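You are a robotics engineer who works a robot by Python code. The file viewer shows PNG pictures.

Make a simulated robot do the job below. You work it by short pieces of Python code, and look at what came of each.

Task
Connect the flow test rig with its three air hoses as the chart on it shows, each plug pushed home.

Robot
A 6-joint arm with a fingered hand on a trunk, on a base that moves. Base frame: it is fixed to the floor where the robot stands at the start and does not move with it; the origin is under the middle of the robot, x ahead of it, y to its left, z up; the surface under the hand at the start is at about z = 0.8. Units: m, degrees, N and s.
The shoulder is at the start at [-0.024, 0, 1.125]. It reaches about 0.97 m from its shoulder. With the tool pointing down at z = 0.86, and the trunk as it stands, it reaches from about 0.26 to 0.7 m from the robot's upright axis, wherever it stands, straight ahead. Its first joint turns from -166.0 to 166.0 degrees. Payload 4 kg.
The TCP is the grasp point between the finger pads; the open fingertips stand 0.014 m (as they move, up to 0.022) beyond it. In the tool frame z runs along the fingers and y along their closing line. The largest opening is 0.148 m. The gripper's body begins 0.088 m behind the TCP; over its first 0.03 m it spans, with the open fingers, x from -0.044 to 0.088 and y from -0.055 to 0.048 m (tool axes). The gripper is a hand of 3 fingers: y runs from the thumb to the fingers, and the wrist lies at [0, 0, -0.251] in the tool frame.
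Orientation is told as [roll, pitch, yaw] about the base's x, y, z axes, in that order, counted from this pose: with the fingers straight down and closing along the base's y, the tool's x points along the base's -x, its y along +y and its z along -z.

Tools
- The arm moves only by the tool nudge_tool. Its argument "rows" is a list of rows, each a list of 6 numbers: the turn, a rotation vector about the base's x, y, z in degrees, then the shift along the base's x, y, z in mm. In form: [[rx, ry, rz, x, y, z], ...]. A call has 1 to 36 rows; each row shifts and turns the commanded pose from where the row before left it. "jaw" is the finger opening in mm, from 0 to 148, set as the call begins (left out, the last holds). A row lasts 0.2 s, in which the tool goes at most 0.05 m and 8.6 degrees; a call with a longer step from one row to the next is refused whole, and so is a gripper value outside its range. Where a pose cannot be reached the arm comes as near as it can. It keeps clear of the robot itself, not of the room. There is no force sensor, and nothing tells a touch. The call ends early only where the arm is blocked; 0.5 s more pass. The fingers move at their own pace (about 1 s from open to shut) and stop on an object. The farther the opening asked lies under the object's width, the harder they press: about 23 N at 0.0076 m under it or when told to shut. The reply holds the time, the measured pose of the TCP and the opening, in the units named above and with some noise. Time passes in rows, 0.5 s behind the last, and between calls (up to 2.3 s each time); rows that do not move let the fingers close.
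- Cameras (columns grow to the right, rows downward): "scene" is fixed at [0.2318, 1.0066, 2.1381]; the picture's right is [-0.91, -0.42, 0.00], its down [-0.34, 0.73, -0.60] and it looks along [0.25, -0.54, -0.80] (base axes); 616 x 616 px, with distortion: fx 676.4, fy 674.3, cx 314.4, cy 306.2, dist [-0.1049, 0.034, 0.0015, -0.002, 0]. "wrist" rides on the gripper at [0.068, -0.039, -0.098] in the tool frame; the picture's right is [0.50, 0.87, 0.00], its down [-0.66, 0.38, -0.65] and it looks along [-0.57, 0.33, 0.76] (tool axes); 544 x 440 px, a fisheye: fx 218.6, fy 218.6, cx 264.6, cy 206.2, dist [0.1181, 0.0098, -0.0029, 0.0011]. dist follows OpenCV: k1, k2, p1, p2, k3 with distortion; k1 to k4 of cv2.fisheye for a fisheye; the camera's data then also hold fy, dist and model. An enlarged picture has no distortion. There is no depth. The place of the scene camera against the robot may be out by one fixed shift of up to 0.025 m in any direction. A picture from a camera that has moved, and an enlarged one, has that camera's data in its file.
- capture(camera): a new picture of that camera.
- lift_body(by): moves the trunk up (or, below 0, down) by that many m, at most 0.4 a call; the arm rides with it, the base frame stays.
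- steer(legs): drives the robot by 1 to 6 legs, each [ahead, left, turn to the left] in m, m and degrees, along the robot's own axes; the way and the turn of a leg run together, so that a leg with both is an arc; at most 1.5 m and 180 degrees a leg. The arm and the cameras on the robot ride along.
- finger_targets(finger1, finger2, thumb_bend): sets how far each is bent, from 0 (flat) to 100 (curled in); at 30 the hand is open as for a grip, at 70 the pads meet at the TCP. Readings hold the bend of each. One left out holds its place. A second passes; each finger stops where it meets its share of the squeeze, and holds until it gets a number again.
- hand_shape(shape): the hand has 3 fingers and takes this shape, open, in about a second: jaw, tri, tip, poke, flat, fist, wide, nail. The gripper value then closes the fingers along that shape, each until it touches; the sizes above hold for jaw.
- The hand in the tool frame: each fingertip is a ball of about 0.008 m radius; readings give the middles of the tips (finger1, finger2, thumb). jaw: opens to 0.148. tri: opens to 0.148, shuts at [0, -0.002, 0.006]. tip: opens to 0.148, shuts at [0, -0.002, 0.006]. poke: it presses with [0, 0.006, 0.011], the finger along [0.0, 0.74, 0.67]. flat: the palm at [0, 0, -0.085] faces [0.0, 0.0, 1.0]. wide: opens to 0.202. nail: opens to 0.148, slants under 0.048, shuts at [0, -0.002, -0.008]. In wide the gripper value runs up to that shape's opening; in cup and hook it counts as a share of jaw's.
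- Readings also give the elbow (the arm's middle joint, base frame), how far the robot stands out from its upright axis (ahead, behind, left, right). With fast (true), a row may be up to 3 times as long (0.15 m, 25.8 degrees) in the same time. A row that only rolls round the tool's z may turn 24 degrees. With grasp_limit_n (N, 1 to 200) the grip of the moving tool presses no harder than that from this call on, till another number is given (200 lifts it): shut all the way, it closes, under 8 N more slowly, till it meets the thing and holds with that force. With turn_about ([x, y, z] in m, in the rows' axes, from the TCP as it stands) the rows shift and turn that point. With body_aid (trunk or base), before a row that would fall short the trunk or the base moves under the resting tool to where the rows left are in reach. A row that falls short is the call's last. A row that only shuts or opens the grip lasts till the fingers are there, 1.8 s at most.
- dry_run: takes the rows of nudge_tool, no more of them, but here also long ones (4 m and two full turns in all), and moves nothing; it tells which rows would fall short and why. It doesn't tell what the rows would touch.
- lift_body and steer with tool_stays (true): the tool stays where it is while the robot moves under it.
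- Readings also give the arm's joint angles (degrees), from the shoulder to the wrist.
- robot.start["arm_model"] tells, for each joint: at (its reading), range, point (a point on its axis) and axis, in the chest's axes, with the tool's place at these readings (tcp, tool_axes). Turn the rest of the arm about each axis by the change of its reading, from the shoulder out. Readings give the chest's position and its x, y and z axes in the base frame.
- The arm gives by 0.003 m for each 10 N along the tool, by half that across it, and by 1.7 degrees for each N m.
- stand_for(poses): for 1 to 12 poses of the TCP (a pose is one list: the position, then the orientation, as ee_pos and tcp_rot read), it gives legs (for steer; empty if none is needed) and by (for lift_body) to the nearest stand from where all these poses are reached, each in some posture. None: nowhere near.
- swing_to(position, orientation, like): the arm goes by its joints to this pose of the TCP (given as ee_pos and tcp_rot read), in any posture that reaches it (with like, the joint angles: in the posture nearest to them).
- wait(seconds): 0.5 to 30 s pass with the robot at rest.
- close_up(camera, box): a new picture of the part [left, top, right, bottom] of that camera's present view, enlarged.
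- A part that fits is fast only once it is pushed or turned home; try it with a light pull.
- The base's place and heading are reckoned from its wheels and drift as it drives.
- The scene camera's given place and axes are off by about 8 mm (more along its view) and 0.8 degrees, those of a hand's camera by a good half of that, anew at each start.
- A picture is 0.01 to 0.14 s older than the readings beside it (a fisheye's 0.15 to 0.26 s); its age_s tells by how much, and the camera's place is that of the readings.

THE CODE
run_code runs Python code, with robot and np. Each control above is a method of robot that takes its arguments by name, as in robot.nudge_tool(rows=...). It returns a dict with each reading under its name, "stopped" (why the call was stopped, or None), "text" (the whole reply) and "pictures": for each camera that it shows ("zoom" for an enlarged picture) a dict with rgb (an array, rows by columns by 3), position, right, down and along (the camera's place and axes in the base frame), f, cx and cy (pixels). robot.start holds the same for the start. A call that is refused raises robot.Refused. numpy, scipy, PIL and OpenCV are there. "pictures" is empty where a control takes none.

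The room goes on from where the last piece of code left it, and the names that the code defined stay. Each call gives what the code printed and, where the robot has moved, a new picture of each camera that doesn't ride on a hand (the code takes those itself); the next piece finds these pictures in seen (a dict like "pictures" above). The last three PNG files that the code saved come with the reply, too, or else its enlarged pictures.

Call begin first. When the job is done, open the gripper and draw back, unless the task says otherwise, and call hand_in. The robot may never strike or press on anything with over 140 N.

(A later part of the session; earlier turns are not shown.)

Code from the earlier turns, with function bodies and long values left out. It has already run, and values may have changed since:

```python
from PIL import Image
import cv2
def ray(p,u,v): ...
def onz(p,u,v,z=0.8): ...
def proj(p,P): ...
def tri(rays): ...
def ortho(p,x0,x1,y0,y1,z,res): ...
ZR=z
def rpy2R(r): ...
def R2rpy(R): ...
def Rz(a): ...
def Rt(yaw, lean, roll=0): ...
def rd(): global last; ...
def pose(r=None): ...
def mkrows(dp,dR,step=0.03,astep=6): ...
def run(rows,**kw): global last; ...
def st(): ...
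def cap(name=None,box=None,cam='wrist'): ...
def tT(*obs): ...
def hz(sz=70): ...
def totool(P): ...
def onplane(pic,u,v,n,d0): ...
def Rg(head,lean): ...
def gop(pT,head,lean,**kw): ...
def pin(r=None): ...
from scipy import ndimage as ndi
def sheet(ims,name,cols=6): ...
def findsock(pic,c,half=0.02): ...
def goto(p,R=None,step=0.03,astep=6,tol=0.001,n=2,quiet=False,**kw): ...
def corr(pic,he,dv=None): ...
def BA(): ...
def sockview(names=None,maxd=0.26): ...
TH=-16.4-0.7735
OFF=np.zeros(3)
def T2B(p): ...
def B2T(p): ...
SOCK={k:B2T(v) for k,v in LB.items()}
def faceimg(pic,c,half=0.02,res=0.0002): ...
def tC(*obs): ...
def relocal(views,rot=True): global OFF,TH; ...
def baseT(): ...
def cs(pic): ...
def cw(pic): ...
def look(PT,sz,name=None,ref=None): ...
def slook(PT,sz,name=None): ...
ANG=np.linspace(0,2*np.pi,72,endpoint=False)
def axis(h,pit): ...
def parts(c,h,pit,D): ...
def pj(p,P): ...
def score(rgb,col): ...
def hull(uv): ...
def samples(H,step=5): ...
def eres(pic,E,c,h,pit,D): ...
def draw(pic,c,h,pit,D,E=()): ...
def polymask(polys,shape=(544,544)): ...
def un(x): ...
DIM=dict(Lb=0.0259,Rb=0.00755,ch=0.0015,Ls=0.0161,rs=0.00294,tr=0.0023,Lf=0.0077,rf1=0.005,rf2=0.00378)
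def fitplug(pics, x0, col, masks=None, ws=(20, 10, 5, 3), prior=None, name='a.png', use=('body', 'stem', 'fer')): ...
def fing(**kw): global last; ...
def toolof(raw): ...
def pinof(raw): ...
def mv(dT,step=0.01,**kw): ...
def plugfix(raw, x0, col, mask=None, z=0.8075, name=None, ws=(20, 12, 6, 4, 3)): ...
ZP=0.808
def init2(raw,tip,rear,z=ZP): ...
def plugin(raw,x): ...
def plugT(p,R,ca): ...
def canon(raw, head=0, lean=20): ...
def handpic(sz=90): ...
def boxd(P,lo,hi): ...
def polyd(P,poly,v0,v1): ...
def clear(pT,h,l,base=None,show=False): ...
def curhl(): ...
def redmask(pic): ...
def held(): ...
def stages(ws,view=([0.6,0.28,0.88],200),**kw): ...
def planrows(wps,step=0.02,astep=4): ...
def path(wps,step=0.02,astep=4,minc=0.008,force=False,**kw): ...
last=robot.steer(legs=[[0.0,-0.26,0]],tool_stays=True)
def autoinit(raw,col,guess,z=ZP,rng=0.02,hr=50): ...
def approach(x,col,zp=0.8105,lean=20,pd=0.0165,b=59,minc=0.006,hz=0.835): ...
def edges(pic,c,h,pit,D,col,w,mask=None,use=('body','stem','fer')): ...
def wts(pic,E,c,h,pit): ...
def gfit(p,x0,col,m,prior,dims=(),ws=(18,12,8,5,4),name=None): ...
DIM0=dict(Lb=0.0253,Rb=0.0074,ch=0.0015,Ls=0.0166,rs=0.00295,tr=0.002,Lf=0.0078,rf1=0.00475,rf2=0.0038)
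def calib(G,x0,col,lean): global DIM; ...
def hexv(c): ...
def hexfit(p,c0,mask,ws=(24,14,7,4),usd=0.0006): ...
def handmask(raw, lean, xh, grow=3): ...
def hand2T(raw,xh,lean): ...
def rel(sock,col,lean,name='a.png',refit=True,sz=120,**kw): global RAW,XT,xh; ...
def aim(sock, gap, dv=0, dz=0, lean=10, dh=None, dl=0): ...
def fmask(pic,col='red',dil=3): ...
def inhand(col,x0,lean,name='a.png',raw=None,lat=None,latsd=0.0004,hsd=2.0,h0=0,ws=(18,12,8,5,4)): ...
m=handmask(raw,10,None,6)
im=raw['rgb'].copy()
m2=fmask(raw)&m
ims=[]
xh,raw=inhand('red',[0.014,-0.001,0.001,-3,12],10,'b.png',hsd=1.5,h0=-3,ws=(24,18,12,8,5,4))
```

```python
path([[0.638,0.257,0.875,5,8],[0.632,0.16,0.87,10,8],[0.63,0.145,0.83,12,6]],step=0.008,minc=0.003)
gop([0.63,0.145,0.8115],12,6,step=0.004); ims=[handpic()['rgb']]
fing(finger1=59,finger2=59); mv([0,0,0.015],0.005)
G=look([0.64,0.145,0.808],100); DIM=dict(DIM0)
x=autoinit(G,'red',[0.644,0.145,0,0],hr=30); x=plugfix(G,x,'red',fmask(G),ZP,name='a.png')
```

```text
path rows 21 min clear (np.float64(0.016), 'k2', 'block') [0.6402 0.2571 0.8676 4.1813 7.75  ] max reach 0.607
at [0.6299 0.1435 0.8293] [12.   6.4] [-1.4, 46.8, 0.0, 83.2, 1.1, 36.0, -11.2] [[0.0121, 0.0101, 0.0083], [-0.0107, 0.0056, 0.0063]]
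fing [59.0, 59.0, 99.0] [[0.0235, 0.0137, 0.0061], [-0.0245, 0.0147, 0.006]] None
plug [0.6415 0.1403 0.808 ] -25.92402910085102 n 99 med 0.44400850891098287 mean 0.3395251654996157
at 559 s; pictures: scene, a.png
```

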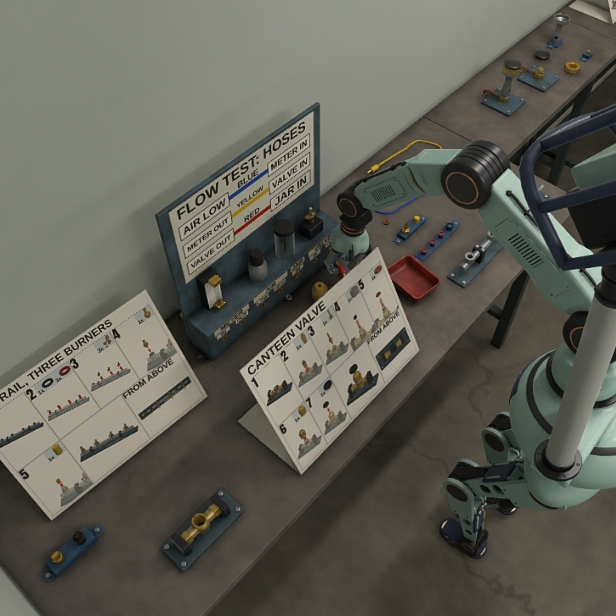

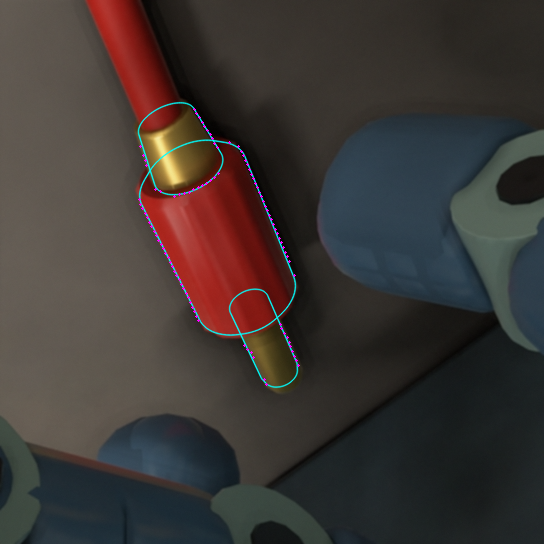

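```python
Z=slook([0.63,0.26,0.83],60,'c.png')
for tb in (100,95,90):
    fing(thumb_bend=tb); o=[]
    for i in range(4): rd(); o.append(last['fingertips'][2])
    print(tb,o)
fing(thumb_bend=93)
x1,G=approach(x,'red',lean=13,pd=0.0145)
if x1 is not None:
    xh,im=calib(G,x1,'red',13)
    ims=[im]; fing(finger1=68,finger2=68); ims.append(handpic()['rgb']); print(pin())
    mv([0,0,0.005],0.002); fing(finger1=73,finger2=73); ims.append(handpic()['rgb']); rd(); print(last['fingertips'])
    xh,raw=inhand('red',xh-[0.004,0,0,0,0],13,'a.png',hsd=4,ws=(30,20,12,8,5,4))
    sheet(ims,'b.png',3)
```

```text
fing [59.0, 59.0, 100.0] [[0.0235, 0.0137, 0.0061], [-0.0245, 0.0147, 0.006]] None
100 [[-0.0004, 0.0283, -0.0382], [-0.0004, 0.0283, -0.0382], [-0.0004, 0.0283, -0.0382], [-0.0004, 0.0283, -0.0382]]
fing [59.0, 59.0, 96.0] [[0.0235, 0.0137, 0.0061], [-0.0245, 0.0147, 0.006]] None
95 [[-0.0006, 0.0248, -0.0284], [-0.0006, 0.0248, -0.0284], [-0.0006, 0.0248, -0.0284], [-0.0006, 0.0248, -0.0284]]
fing [59.0, 59.0, 90.0] [[0.0235, 0.0137, 0.0061], [-0.0245, 0.0147, 0.006]] None
90 [[0.0006, 0.0214, -0.021], [0.0006, 0.0214, -0.021], [0.0006, 0.0214, -0.021], [0.0006, 0.0214, -0.021]]
fing [59.0, 59.0, 94.0] [[0.0235, 0.0137, 0.0061], [-0.0245, 0.0147, 0.006]] None
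fing [59.0, 59.0, 94.0] [[0.0235, 0.0137, 0.0061], [-0.0245, 0.0147, 0.006]] None
reach 0.571 [(np.float64(0.017), 'k1', 'block'), (np.float64(0.023), 'fore', 'easel'), (np.float64(0.024), 'fore', 'easel')]
path rows 10 min clear (np.float64(0.017), 'k1', 'block') [  0.6285   0.1467   0.835  -25.924   13.    ] max reach 0.589
at [0.6282 0.1469 0.836 ] [-26.1  13. ] [-5.1, 44.2, 0.0, 89.1, -14.8, 28.7, 43.8] [[0.0235, 0.0137, 0.0061], [-0.0245, 0.0147, 0.006]]
plug [0.6427 0.1374 0.808 ] -27.556976698866915 n 111 med 0.48401847826050926 mean 0.5230749597965145
corr [-0.0004 -0.001  -0.008 ] dh -1.8195876334723131
pin [0.6286 0.1456 0.8121] [0.6285 0.1453 0.8121]
dims [26.1  7.6 17.7  3.   1.3  7.9  4.8  3.8] {'body': 100, 'stem': 43, 'fer': 41} pre-close [16.2 -0.4 -4.1] [-1.9 -0.1]
fing [67.0, 67.0, 94.0] [[0.0127, 0.0051, 0.0074], [-0.0137, 0.0051, 0.0077]] None
[0.6276 0.1457 0.8124]
fing [67.0, 69.0, 94.0] [[0.0143, 0.003, 0.0059], [-0.0111, 0.0016, 0.0055]] None
[[0.0143, 0.003, 0.0059], [-0.0111, 0.0016, 0.0055], [-0.0002, 0.0241, -0.026]]
inhand c [ 8.9 -0.6 -4.1] h,p [-6.7 -3.4] tip [26.4 -2.6 -5.1] {'body': 34, 'stem': 40, 'fer': 45} pri [-0.3 -1.7]
at 581 s; pictures: scene, c.png, a.png, b.png
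```

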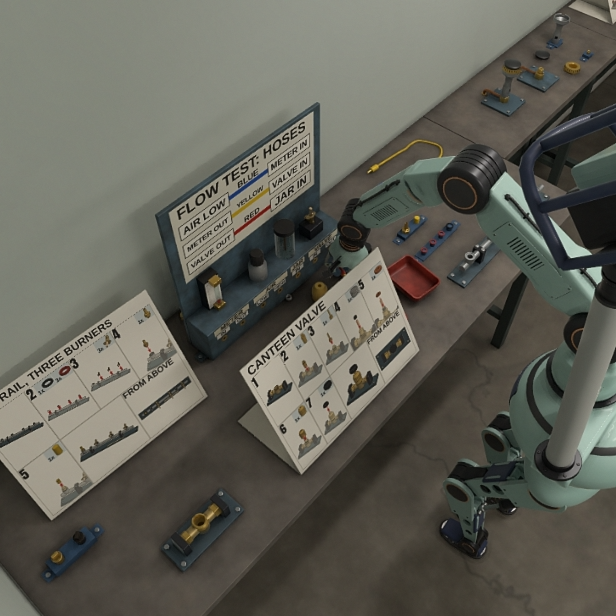

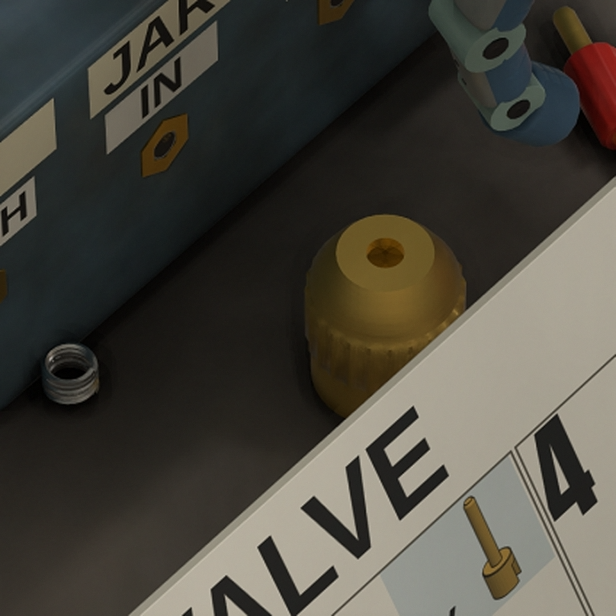

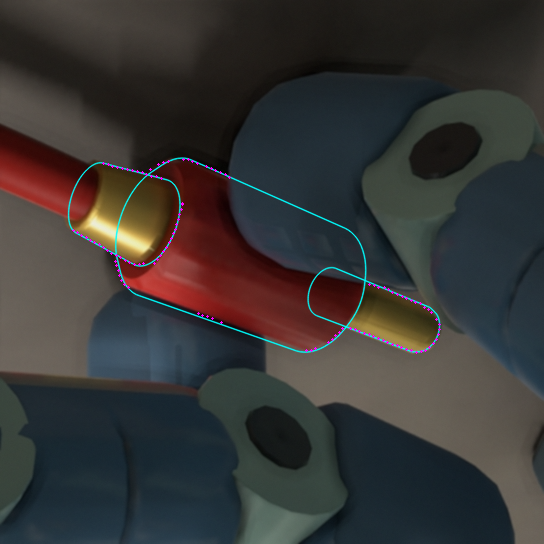

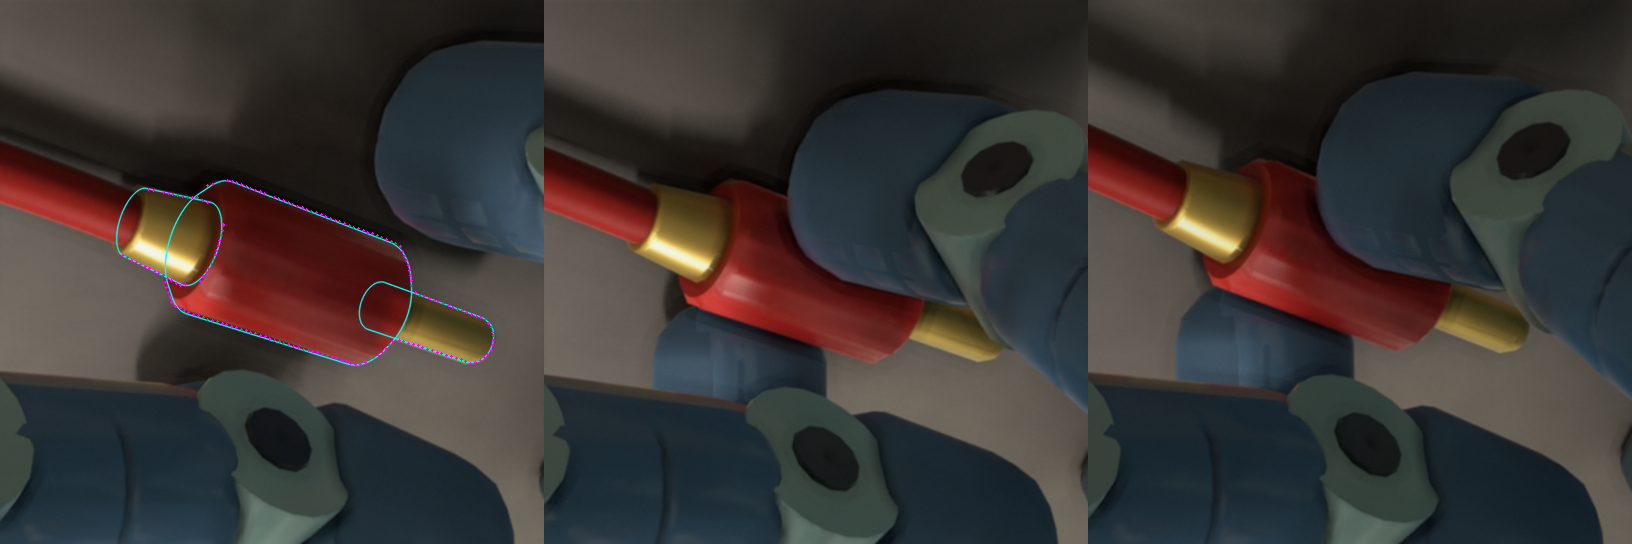

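```python
print('brass',B2T(onz(cs(Z),386,253,0.846)),'spring',B2T(onz(cs(Z),71,362,0.811)),'orig',B2T(onz(cs(ZR),462,274,0.846)))
LN=13
path([[0.632,0.16,0.85,-10,12],[0.638,0.20,0.872,4,11]],step=0.006,astep=2,minc=0.005)
xh,raw=inhand('red',xh,LN,'b.png',hsd=4,h0=-4); print(last['fingertips'])
w=aim('JI',0.006,0,0.008,lean=LN,dl=-2-xh[4]*0.5); print(w)
path([[w[0],w[1],0.872,w[3],w[4]],w],step=0.005,minc=0.0)
d=rel('JI','red',LN,hsd=4,h0=-4)
```

```text
brass [0.6179 0.2441 0.8465] spring [0.672  0.2999 0.8115] orig [0.6219 0.2469 0.8465]
path rows 16 min clear (np.float64(0.018), 'k1', 'block') [  0.6282   0.1467   0.8201 -23.7702  13.0503] max reach 0.58
at [0.6378 0.2026 0.8716] [ 4.1 11.1] [-7.4, 42.0, 0.0, 85.5, -2.7, 34.0, 5.6] [[0.0143, 0.003, 0.0059], [-0.0111, 0.0016, 0.0055]]
inhand c [ 9.3 -1.3 -4.6] h,p [-6.1  0.1] tip [26.9 -3.2 -4.6] {'body': 54, 'stem': 32, 'fer': 50} pri [-2.4 -0.5]
[[0.0143, 0.003, 0.0059], [-0.0111, 0.0016, 0.0055], [-0.0002, 0.0241, -0.026]]
[ 0.6464  0.2568  0.8639  6.1003 10.9526]
path rows 13 min clear (np.float64(0.01), 'k2', 'block') [ 0.6464  0.2568  0.8639  6.1003 10.9526] max reach 0.599
at [0.6463 0.256  0.8638] [ 6.  10.6] [-12.2, 45.5, 0.0, 80.0, -5.0, 36.7, 10.0] [[0.0143, 0.003, 0.0059], [-0.0111, 0.0016, 0.0055]]
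inhand c [ 9.3 -1.2 -4.5] h,p [-5.8  0.4] tip [26.9 -3.  -4.4] {'body': 59, 'stem': 40, 'fer': 43} pri [-2.4 -0.4]
hole-tip mm [ 4.9  3.3 -5.6] by model [ 4.9  2.9 -7.2] nE 11 plug h,p [ 0.1 -1.9] pin [0.6463 0.256  0.8638]
at 588 s; pictures: scene, b.png, a.png
```

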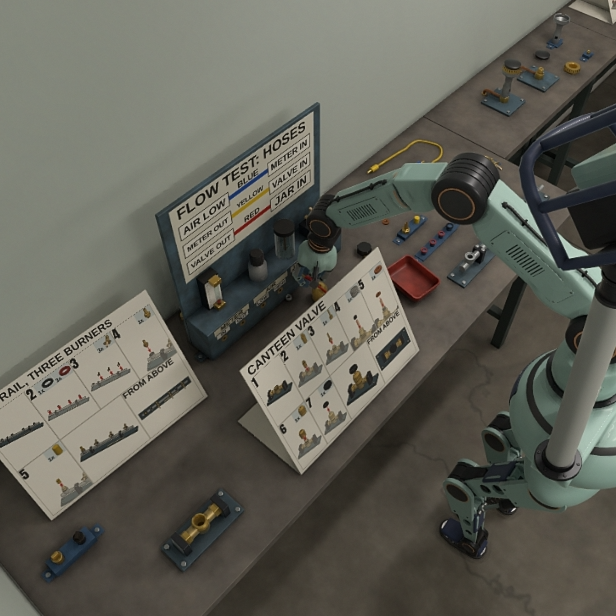

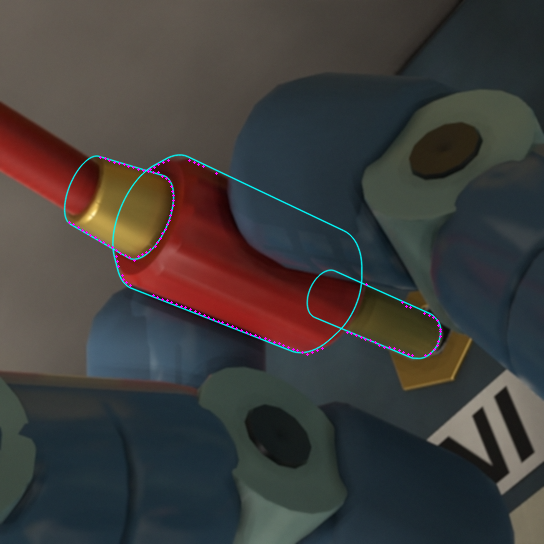

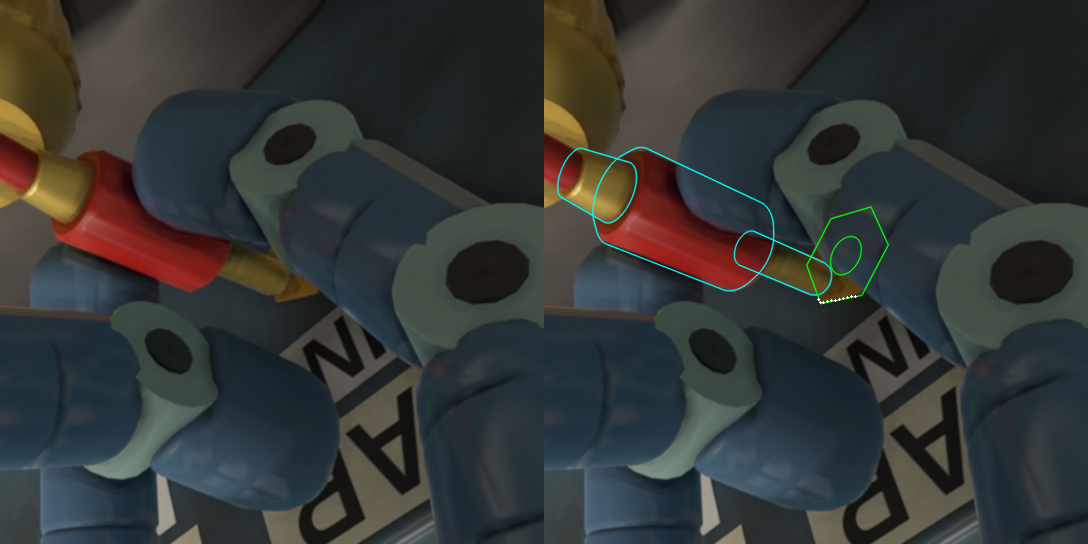

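```python
mv([0.0005,0.002,-0.0058],0.002)
d=rel('JI','red',LN,hsd=4,h0=-4); print(last['fingertips'])
def zoomtip(name='b.png',sz=46):
    uv=proj(cw(cap()),T2B(XT[:3]+0.012*axis(XT[3],XT[4])))[0]
    raw=cap(None,[uv[0]-sz/2,uv[1]-sz/2,uv[0]+sz/2,uv[1]+sz/2]); im=np.clip(255*(raw['rgb']/255.)**0.7*1.15,0,255).astype(np.uint8)
    if name: Image.fromarray(im).save(name)
    return im
zoomtip();
```

```text
inhand c [ 9.2 -0.8 -3.9] h,p [-5.2  1.2] tip [26.8 -2.4 -3.6] {'body': 60, 'stem': 30, 'fer': 33} pri [-1.6 -0.3]
hole-tip mm [ 4.3 -0.1 -1.1] by model [ 4.3 -0.1 -2.3] nE 27 plug h,p [ 0.7 -1.2] pin [0.6491 0.2574 0.8567]
[[0.0143, 0.003, 0.0059], [-0.0111, 0.0016, 0.0055], [-0.0002, 0.0241, -0.026]]
at 590 s; pictures: scene, a.png, b.png
```

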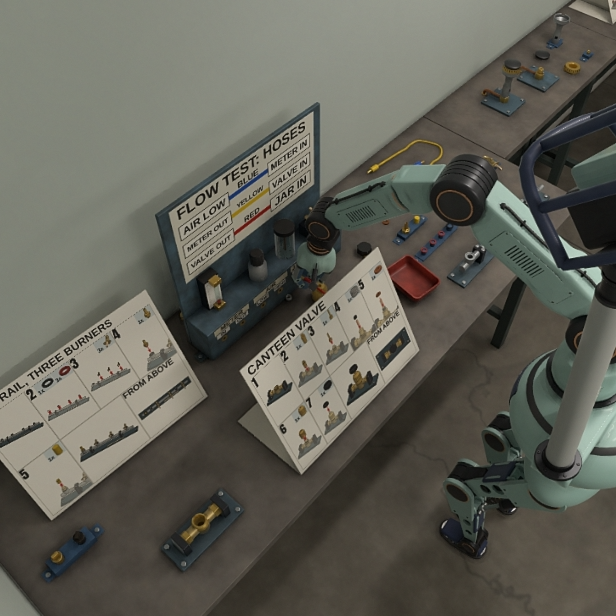

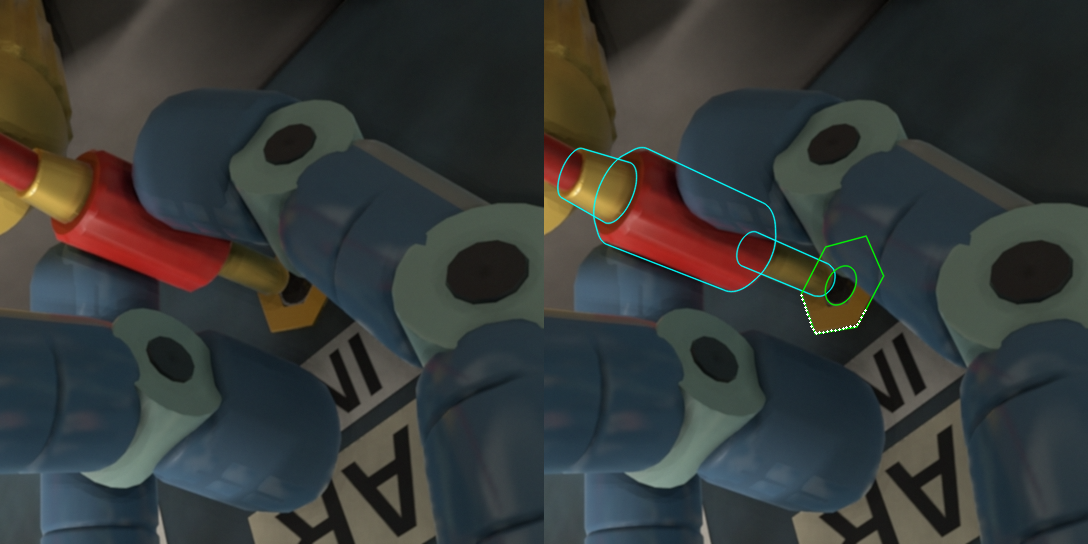

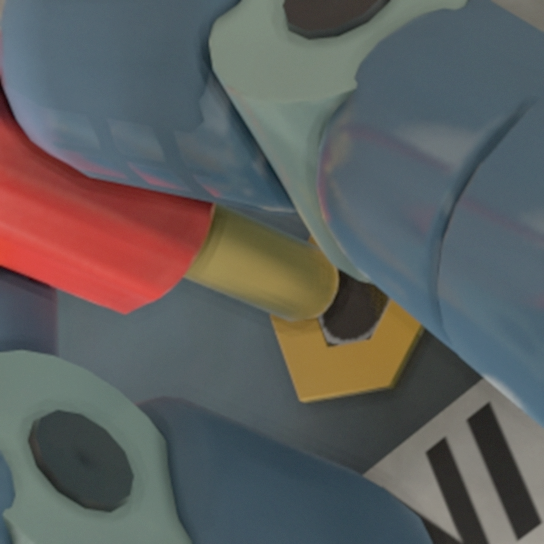

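```python
BOX=None
def zt(sz=56):
    raw=cap(None,[303-sz/2,208-sz/2,303+sz/2,208+sz/2]); return np.clip(255*(raw['rgb']/255.)**0.7*1.15,0,255).astype(np.uint8)
ims=[]
for dd in ([0.003,0.0002,-0.0007],[0.002,0,0],[0.002,0,0],[0.002,0,0]):
    mv(dd,0.001); ims.append(zt()); print(pin(),last['fingertips'][:2])
sheet(ims,'b.png',2); d=rel('JI','red',LN,refit=False)
```

```text
[0.6507 0.2558 0.8559] [[0.0143, 0.003, 0.0059], [-0.0111, 0.0016, 0.0055]]
[0.653  0.2566 0.8554] [[0.0143, 0.003, 0.0059], [-0.0111, 0.0016, 0.0055]]
[0.6542 0.2567 0.855 ] [[0.0143, 0.003, 0.0059], [-0.0111, 0.0016, 0.0055]]
[0.6563 0.2564 0.8568] [[0.0143, 0.003, 0.0059], [-0.0111, 0.0016, 0.0055]]
hole-tip mm [-4.6  1.5  0.5] by model [-4.6 -0.  -1.5] nE 30 plug h,p [ 0.7 -1.2] pin [0.6563 0.2564 0.8568]
at 596 s; pictures: scene, b.png, a.png
```

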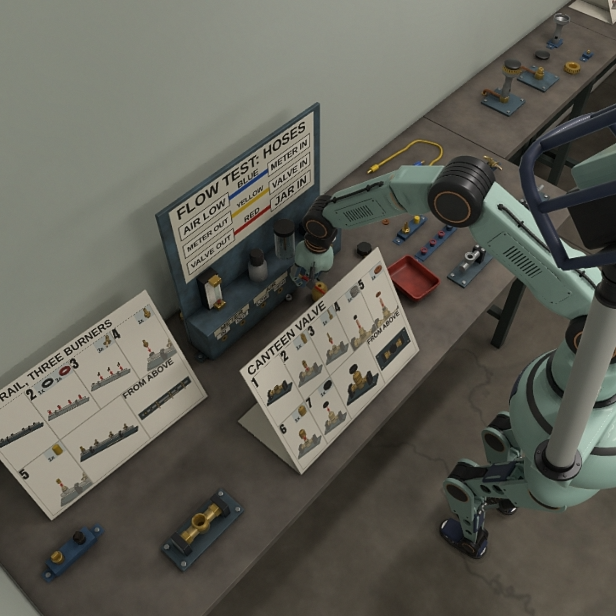

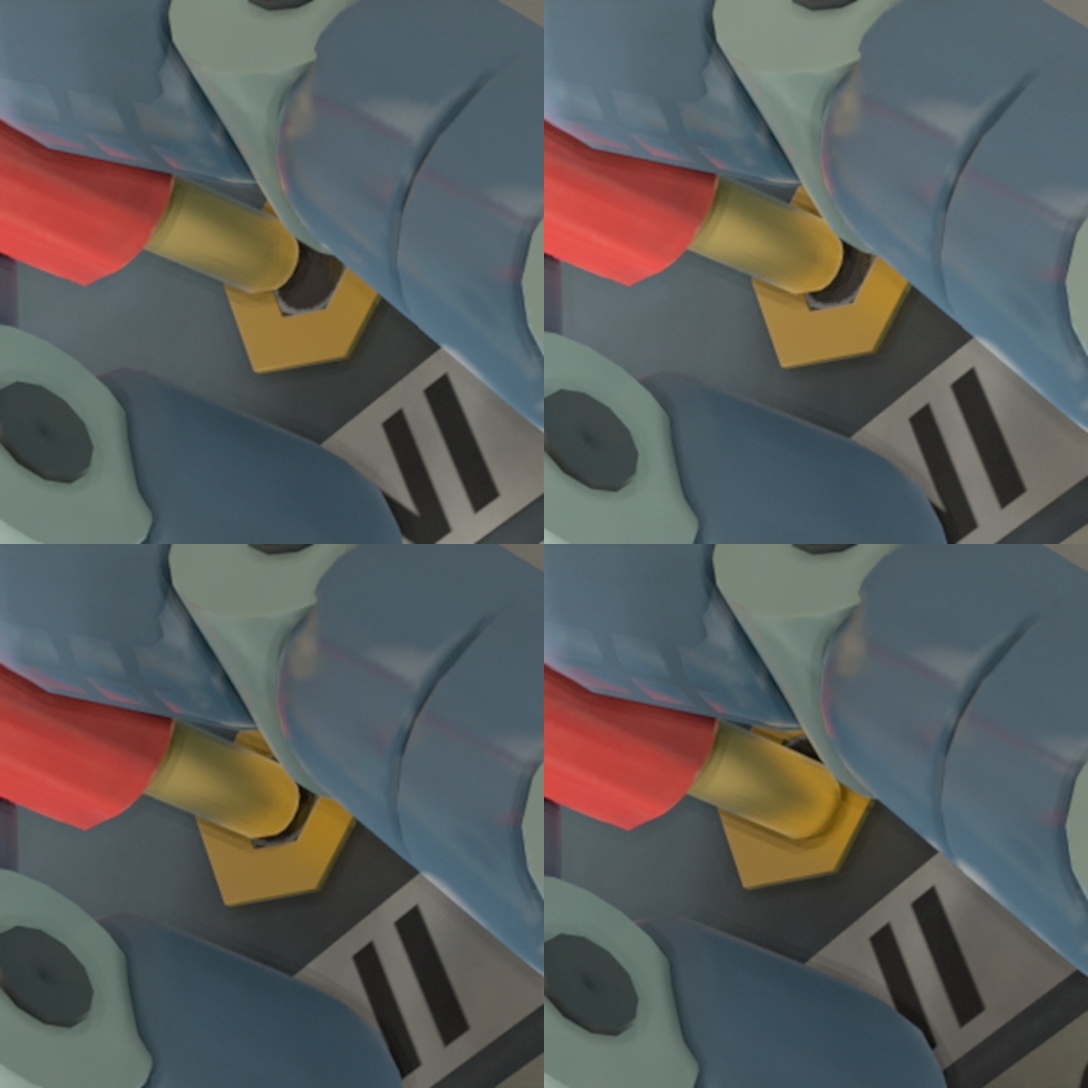

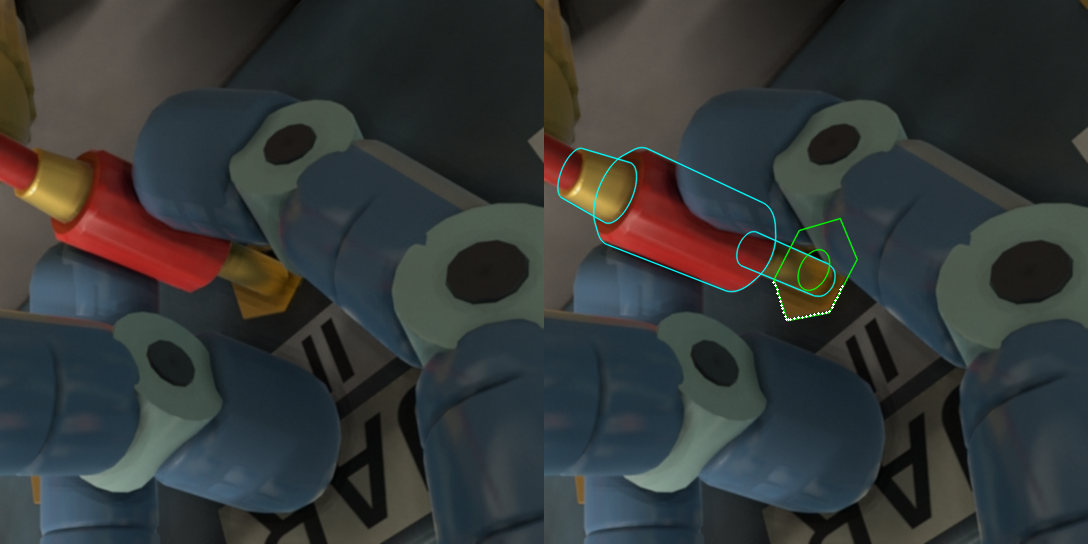

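```python
Z=slook([0.665,0.275,0.855],50); pz=cs(Z); pw=cw(RAW)
c,E=hexfit(pz,SOCK['AH'],None); print('AH in scene',c-SOCK['AH'],len(E))
cH,_=hexfit(pw,SOCK['JI'],handmask(RAW,LN,xh)); print('JI wrist',cH-SOCK['JI'])
cH2,_=hexfit(pw,SOCK['JI'],handmask(RAW,LN,xh),usd=0.02); print('JI wrist free',cH2-SOCK['JI'])
ims=[]; o=B2T(pw['position'])
for k in (1.0,0.94):
    D={q:v*k for q,v in DIM.items()}; cc=o+(XT[:3]-o)*k-(cH-SOCK['JI'])+(c-SOCK['AH'])
    im=draw(pz,cc,XT[3],XT[4],D)
    for s in ('JI','AH'): cv2.polylines(im,[np.round(pj(pz,hexv(SOCK[s]+c-SOCK['AH']))*16).astype(np.int32)],True,(0,255,0),1,cv2.LINE_AA,4)
    ims.append(im)
sheet(ims,'a.png',2); print(o,XT,pinof(RAW))
```

```text
AH in scene [-0.0001 -0.     -0.0003] 55
JI wrist [0.     0.0015 0.002 ]
JI wrist free [0.0006 0.0011 0.0015]
[0.5774 0.3231 0.9552] [ 0.6662  0.2563  0.8522  0.7491 -1.2234] [0.6571 0.2561 0.8566]
at 596 s; pictures: a.png
```

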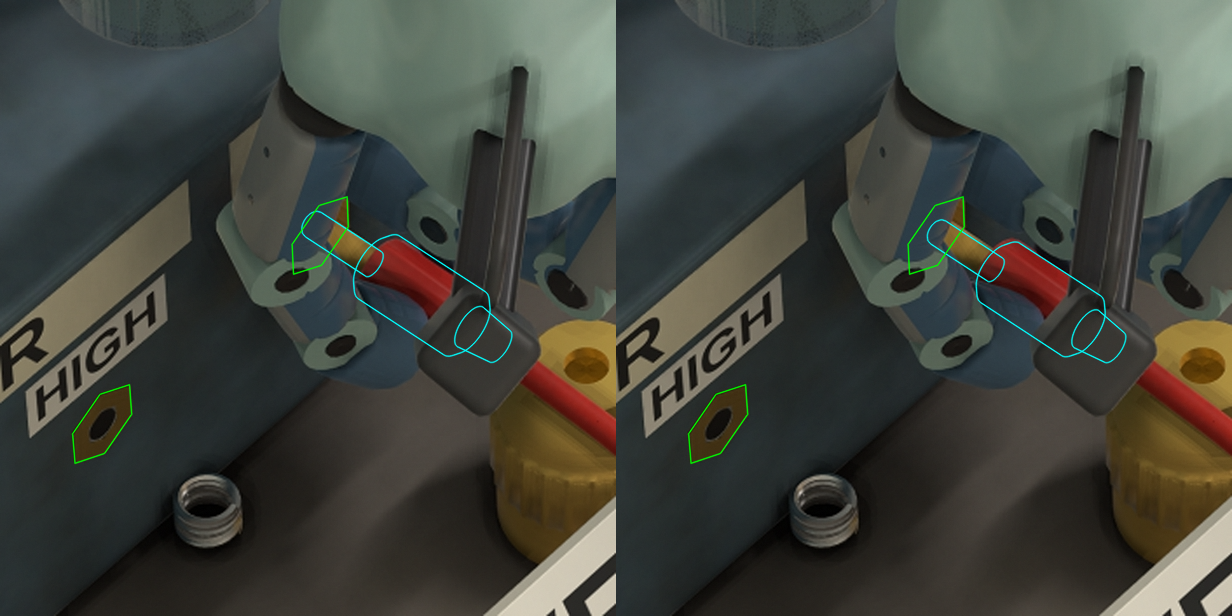

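```python
DIMT=dict(Lb=0.0258,Rb=0.0075,ch=0.0015,Ls=0.0161,rs=0.00297,tr=0.002,Lf=0.0078,rf1=0.00485,rf2=0.0038)
_D=DIM; DIM=dict(DIMT); raw=handpic()
for h0,hsd in ((-3,30),(-3,1),(0,1)):
    inhand('red',xh,LN,None,raw=raw,hsd=hsd,h0=h0,latsd=0.0006)
DIM=_D
ims=[]
for dd in ([-0.0005,-0.001,-0.0035],[0.001,-0.00063,-0.00097]):
    mv(dd,0.001); ims.append(zt()); print(pin(),last['fingertips'][:2])
sheet(ims,'b.png',2); d=rel('JI','red',LN,refit=False)
```

```text
inhand c [ 9.7 -0.3 -3.4] h,p [-2.8  4.5] tip [25.8 -1.1 -2.1] {'body': 64, 'stem': 14, 'fer': 43} pri [-1.1  0. ]
inhand c [ 9.7 -0.3 -3.4] h,p [-2.8  4.5] tip [25.8 -1.1 -2.1] {'body': 64, 'stem': 14, 'fer': 43} pri [-1.1  0.2]
inhand c [10.2  0.1 -2.6] h,p [-0.9  7.3] tip [26.2 -0.1 -0.6] {'body': 52, 'stem': 13, 'fer': 44} pri [-1.  -0.9]
[0.6558 0.2564 0.853 ] [[0.0143, 0.003, 0.0059], [-0.0111, 0.0016, 0.0055]]
[0.6562 0.256  0.8525] [[0.0143, 0.003, 0.0059], [-0.0111, 0.0016, 0.0055]]
hole-tip mm [-3.8  2.1  3.7] by model [-3.8  1.1  0.7] nE 32 plug h,p [ 0.9 -1.2] pin [0.6562 0.256  0.8525]
at 599 s; pictures: scene, b.png, a.png
```

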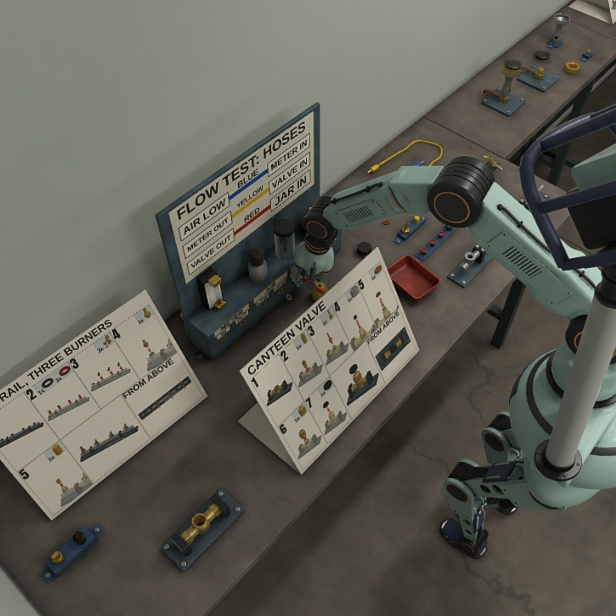

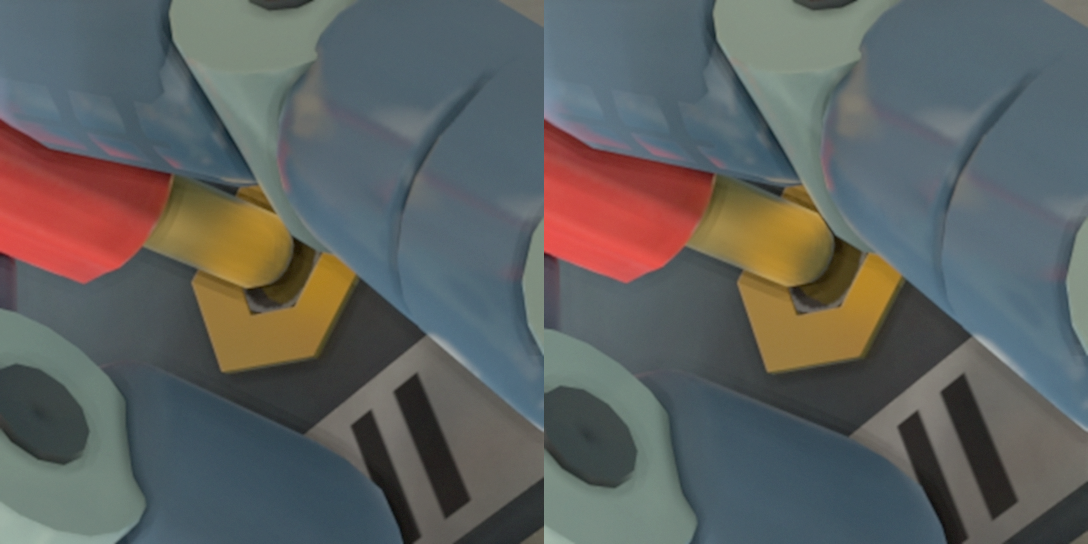

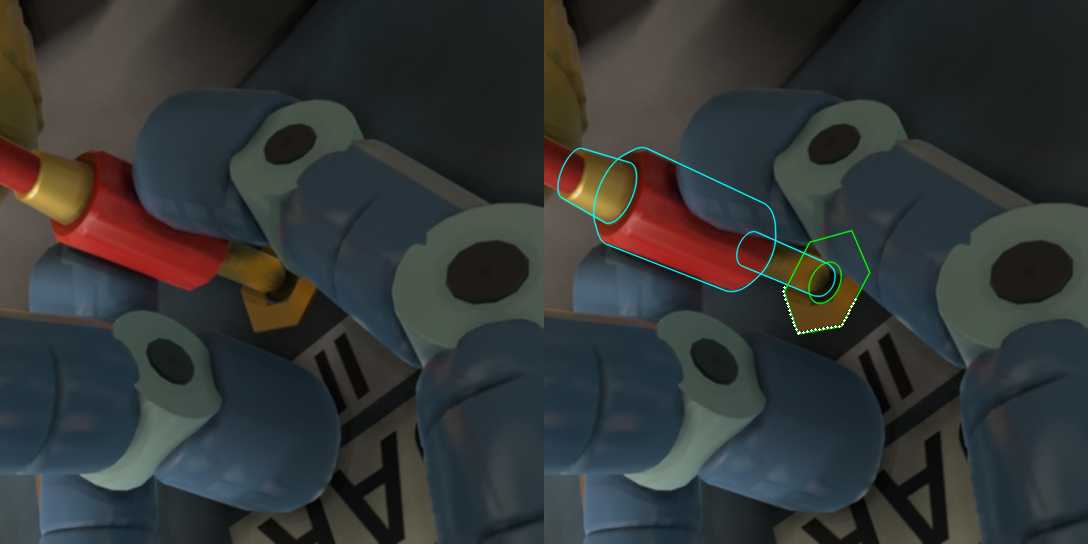

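```python
def zrel(sock,lean,name='a.png',sz=56,ctr=(303,208),shift=None):
    global ZRAW,ZC
    raw=cap(None,[ctr[0]-sz/2,ctr[1]-sz/2,ctr[0]+sz/2,ctr[1]+sz/2]); ZRAW=raw; p=cw(raw); xt=hand2T(raw,xh,lean)
    c,E=hexfit(p,SOCK[sock]+(0 if shift is None else shift),handmask(raw,lean,xh,6),ws=(45,25,12,6))
    cc=SOCK[sock] if c is None else c; ZC=cc
    b=np.clip(255*(raw['rgb']/255.)**0.7*1.15,0,255).astype(np.uint8); im=draw(dict(p,rgb=b),xt[:3],xt[3],xt[4],DIM)
    cv2.polylines(im,[np.round(pj(p,hexv(cc))*16).astype(np.int32)],True,(0,255,0),1,cv2.LINE_AA,4)
    cv2.polylines(im,[np.round(pj(p,np.array([T2B(cc+[0,.0036*np.sin(a),.0036*np.cos(a)]) for a in ANG]))*16).astype(np.int32)],True,(0,255,0),1,cv2.LINE_AA,4)
    tip=xt[:3]+DIM['Ls']*axis(xt[3],xt[4]); ut=pj(p,T2B(tip)[None])[0]; uh=pj(p,T2B(cc)[None])[0]
    cv2.circle(im,tuple(np.round(ut).astype(int)),3,(0,255,255),-1); cv2.circle(im,tuple(np.round(uh).astype(int)),3,(0,255,0),-1)
    for e,n in E: cv2.circle(im,(int(e[0]),int(e[1])),1,(255,255,255),-1)
    o=B2T(p['position']); los=(tip-o)/np.linalg.norm(tip-o); hit=tip+los*(cc[0]-tip[0])/los[0]
    J=np.stack([pj(p,T2B(cc+e)[None])[0]-uh for e in np.eye(3)*0.001],1)
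    print('hole-tip',((cc-tip)*1000).round(1),'if touching',((cc-hit)*1000).round(1)[1:],'px tip',ut.round(),'hole',uh.round(),'nE',len(E),'hex-model',((cc-SOCK[sock])*1000).round(1),'J',J.round(1).tolist())
    if name: Image.fromarray(np.hstack([b,im])).save(name)
    return cc-tip,cc-hit,np.hstack([b,im])
_=zrel('JI',LN,shift=np.array([0,0.001,0.002]))
```

```text
hole-tip [-3.9  2.3  3.7] if touching [-0.1 -0.1] px tip [282. 263.] hole [280. 262.] nE 69 hex-model [-0.1  1.2  3. ] J [[9.1, 9.1, 3.6], [4.2, -8.1, 9.6]]
at 599 s; pictures: a.png
```

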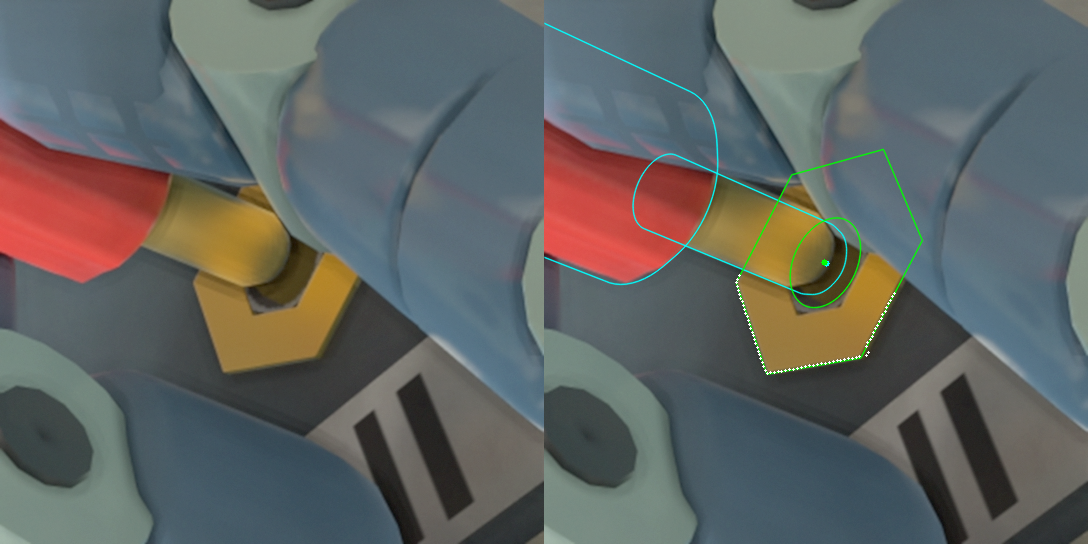

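```python
OFF=OFF+Rz(TH)@np.array([0.002,0,0]); OFF[2]=0
ims=[]
for dd in ([0.0,0.0004,0.0006],[0.0015,0,0],[0.0015,0,0],[0.0015,0,0]):
    mv(dd,0.001); ims.append(zt()); print(pin(),last['fingertips'][:2])
sheet(ims,'b.png',2); _=zrel('JI',LN)
```

```text
[0.6548 0.2572 0.8537] [[0.0143, 0.003, 0.0059], [-0.0111, 0.0016, 0.0055]]
[0.6541 0.2564 0.8527] [[0.0143, 0.003, 0.0059], [-0.0111, 0.0016, 0.0055]]
[0.6568 0.2552 0.8531] [[0.0143, 0.003, 0.0059], [-0.0111, 0.0016, 0.0055]]
[0.6571 0.2548 0.8533] [[0.0144, 0.0022, 0.0067], [-0.0111, 0.0016, 0.0055]]
hole-tip [-5.   0.5  0.1] if touching [-2.6 -4.7] px tip [282. 263.] hole [242. 239.] nE 65 hex-model [-0.7 -1.1 -1.4] J [[9.1, 8.8, 3.4], [4.2, -8.0, 9.3]]
at 603 s; pictures: scene, b.png, a.png
```

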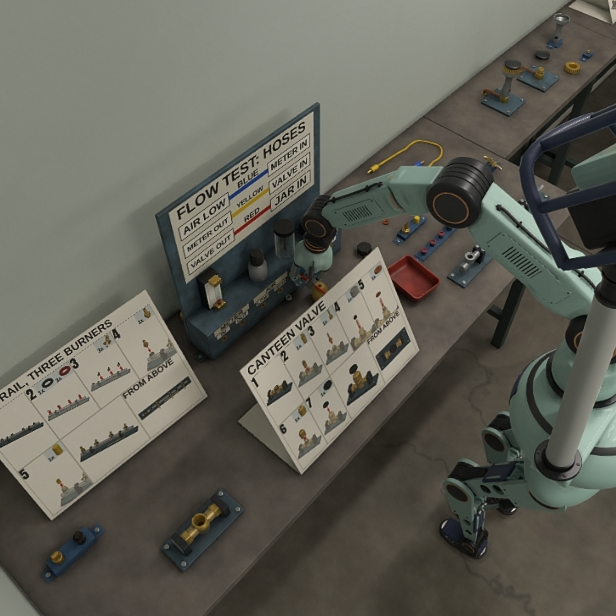

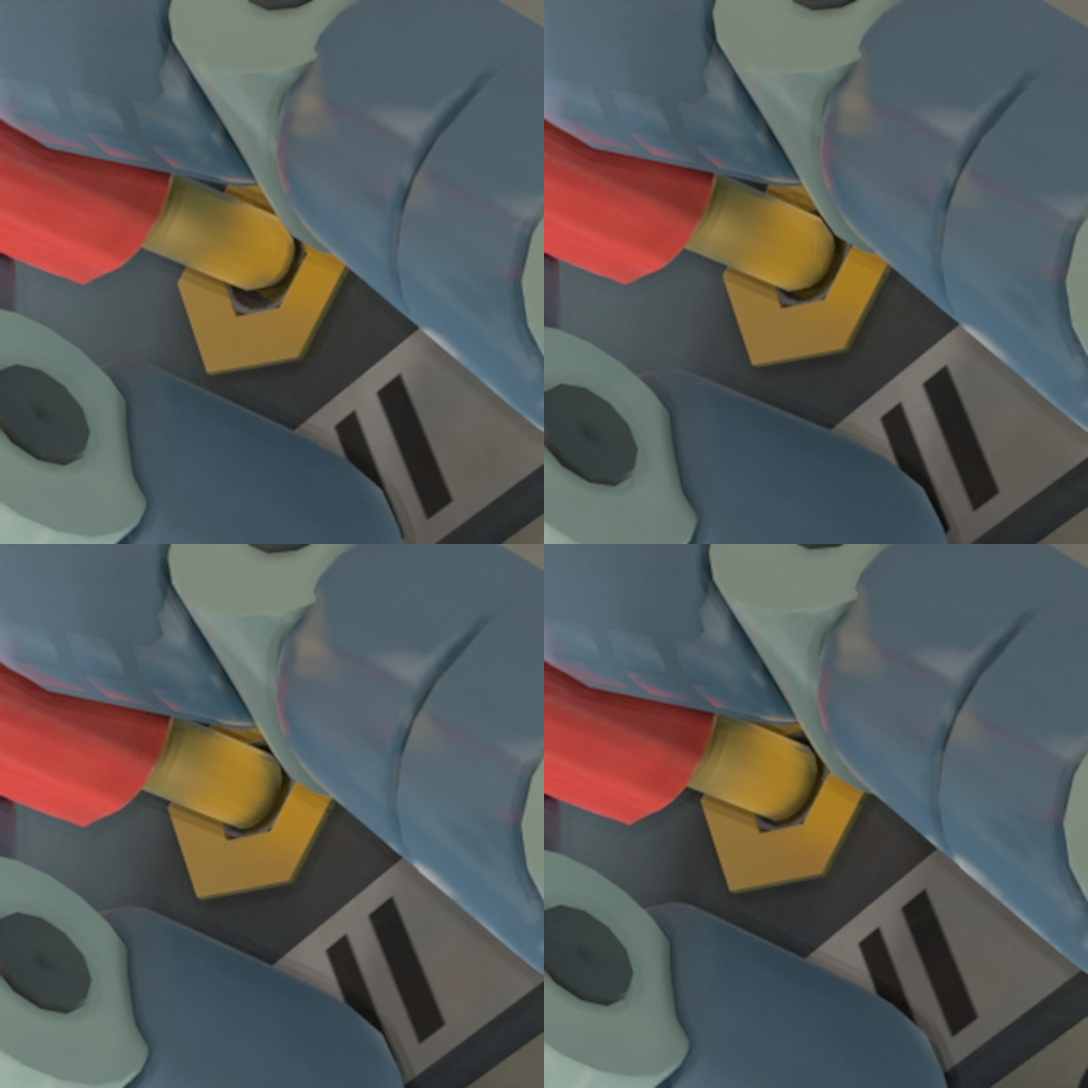

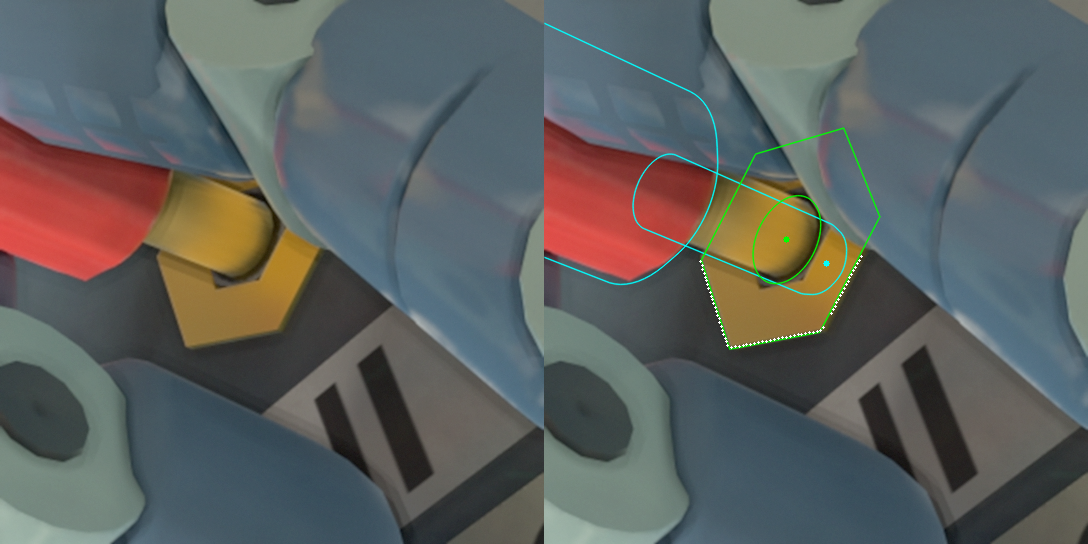

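```python
def turn(dh,dl,about=None,astep=2):
    p,R=pose(); h,l=curhl(); R2=Rg(h+dh,l+dl); f=np.array(last['fingertips'])
    a=(f[0]+f[1])/2 if about is None else np.array(about)
    rows=mkrows(np.zeros(3),R2@R.T,astep=astep); ok=run(rows,turn_about=[float(v) for v in R@a]); rd(); return ok
ims=[]
for dd in ([0.002,0,0],[0.002,0,0]):
    mv(dd,0.001); ims.append(zt(80)); print(pin(),last['fingertips'][:2])
turn(-2,5); ims.append(zt(80)); print(pin(),curhl(),last['fingertips'][:2])
turn(-2,5); ims.append(zt(80)); print(pin(),curhl(),last['fingertips'][:2])
sheet(ims,'b.png',2); clear(pin(),*curhl(),show=True); slook([0.665,0.265,0.855],50,'a.png');
```

```text
[0.6598 0.2549 0.8519] [[0.0144, 0.0022, 0.0067], [-0.0102, 0.0011, 0.005]]
[0.6612 0.2551 0.8518] [[0.0141, 0.0012, 0.0061], [-0.0102, 0.0011, 0.005]]
[0.6628 0.2543 0.8537] (np.float64(4.162610934605393), np.float64(15.500089891519067)) [[0.0134, -0.0003, 0.0063], [-0.0113, -0.001, 0.0051]]
[0.6618 0.2557 0.8545] (np.float64(2.062610934605384), np.float64(20.5001145043972)) [[0.0141, -0.0012, 0.0059], [-0.0112, -0.002, 0.0042]]
reach 0.576 [(np.float64(0.005), 'tt', 'block'), (np.float64(0.006), 'k2', 'block'), (np.float64(0.009), 'k1', 'block')]
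at 609 s; pictures: scene, b.png, a.png
```

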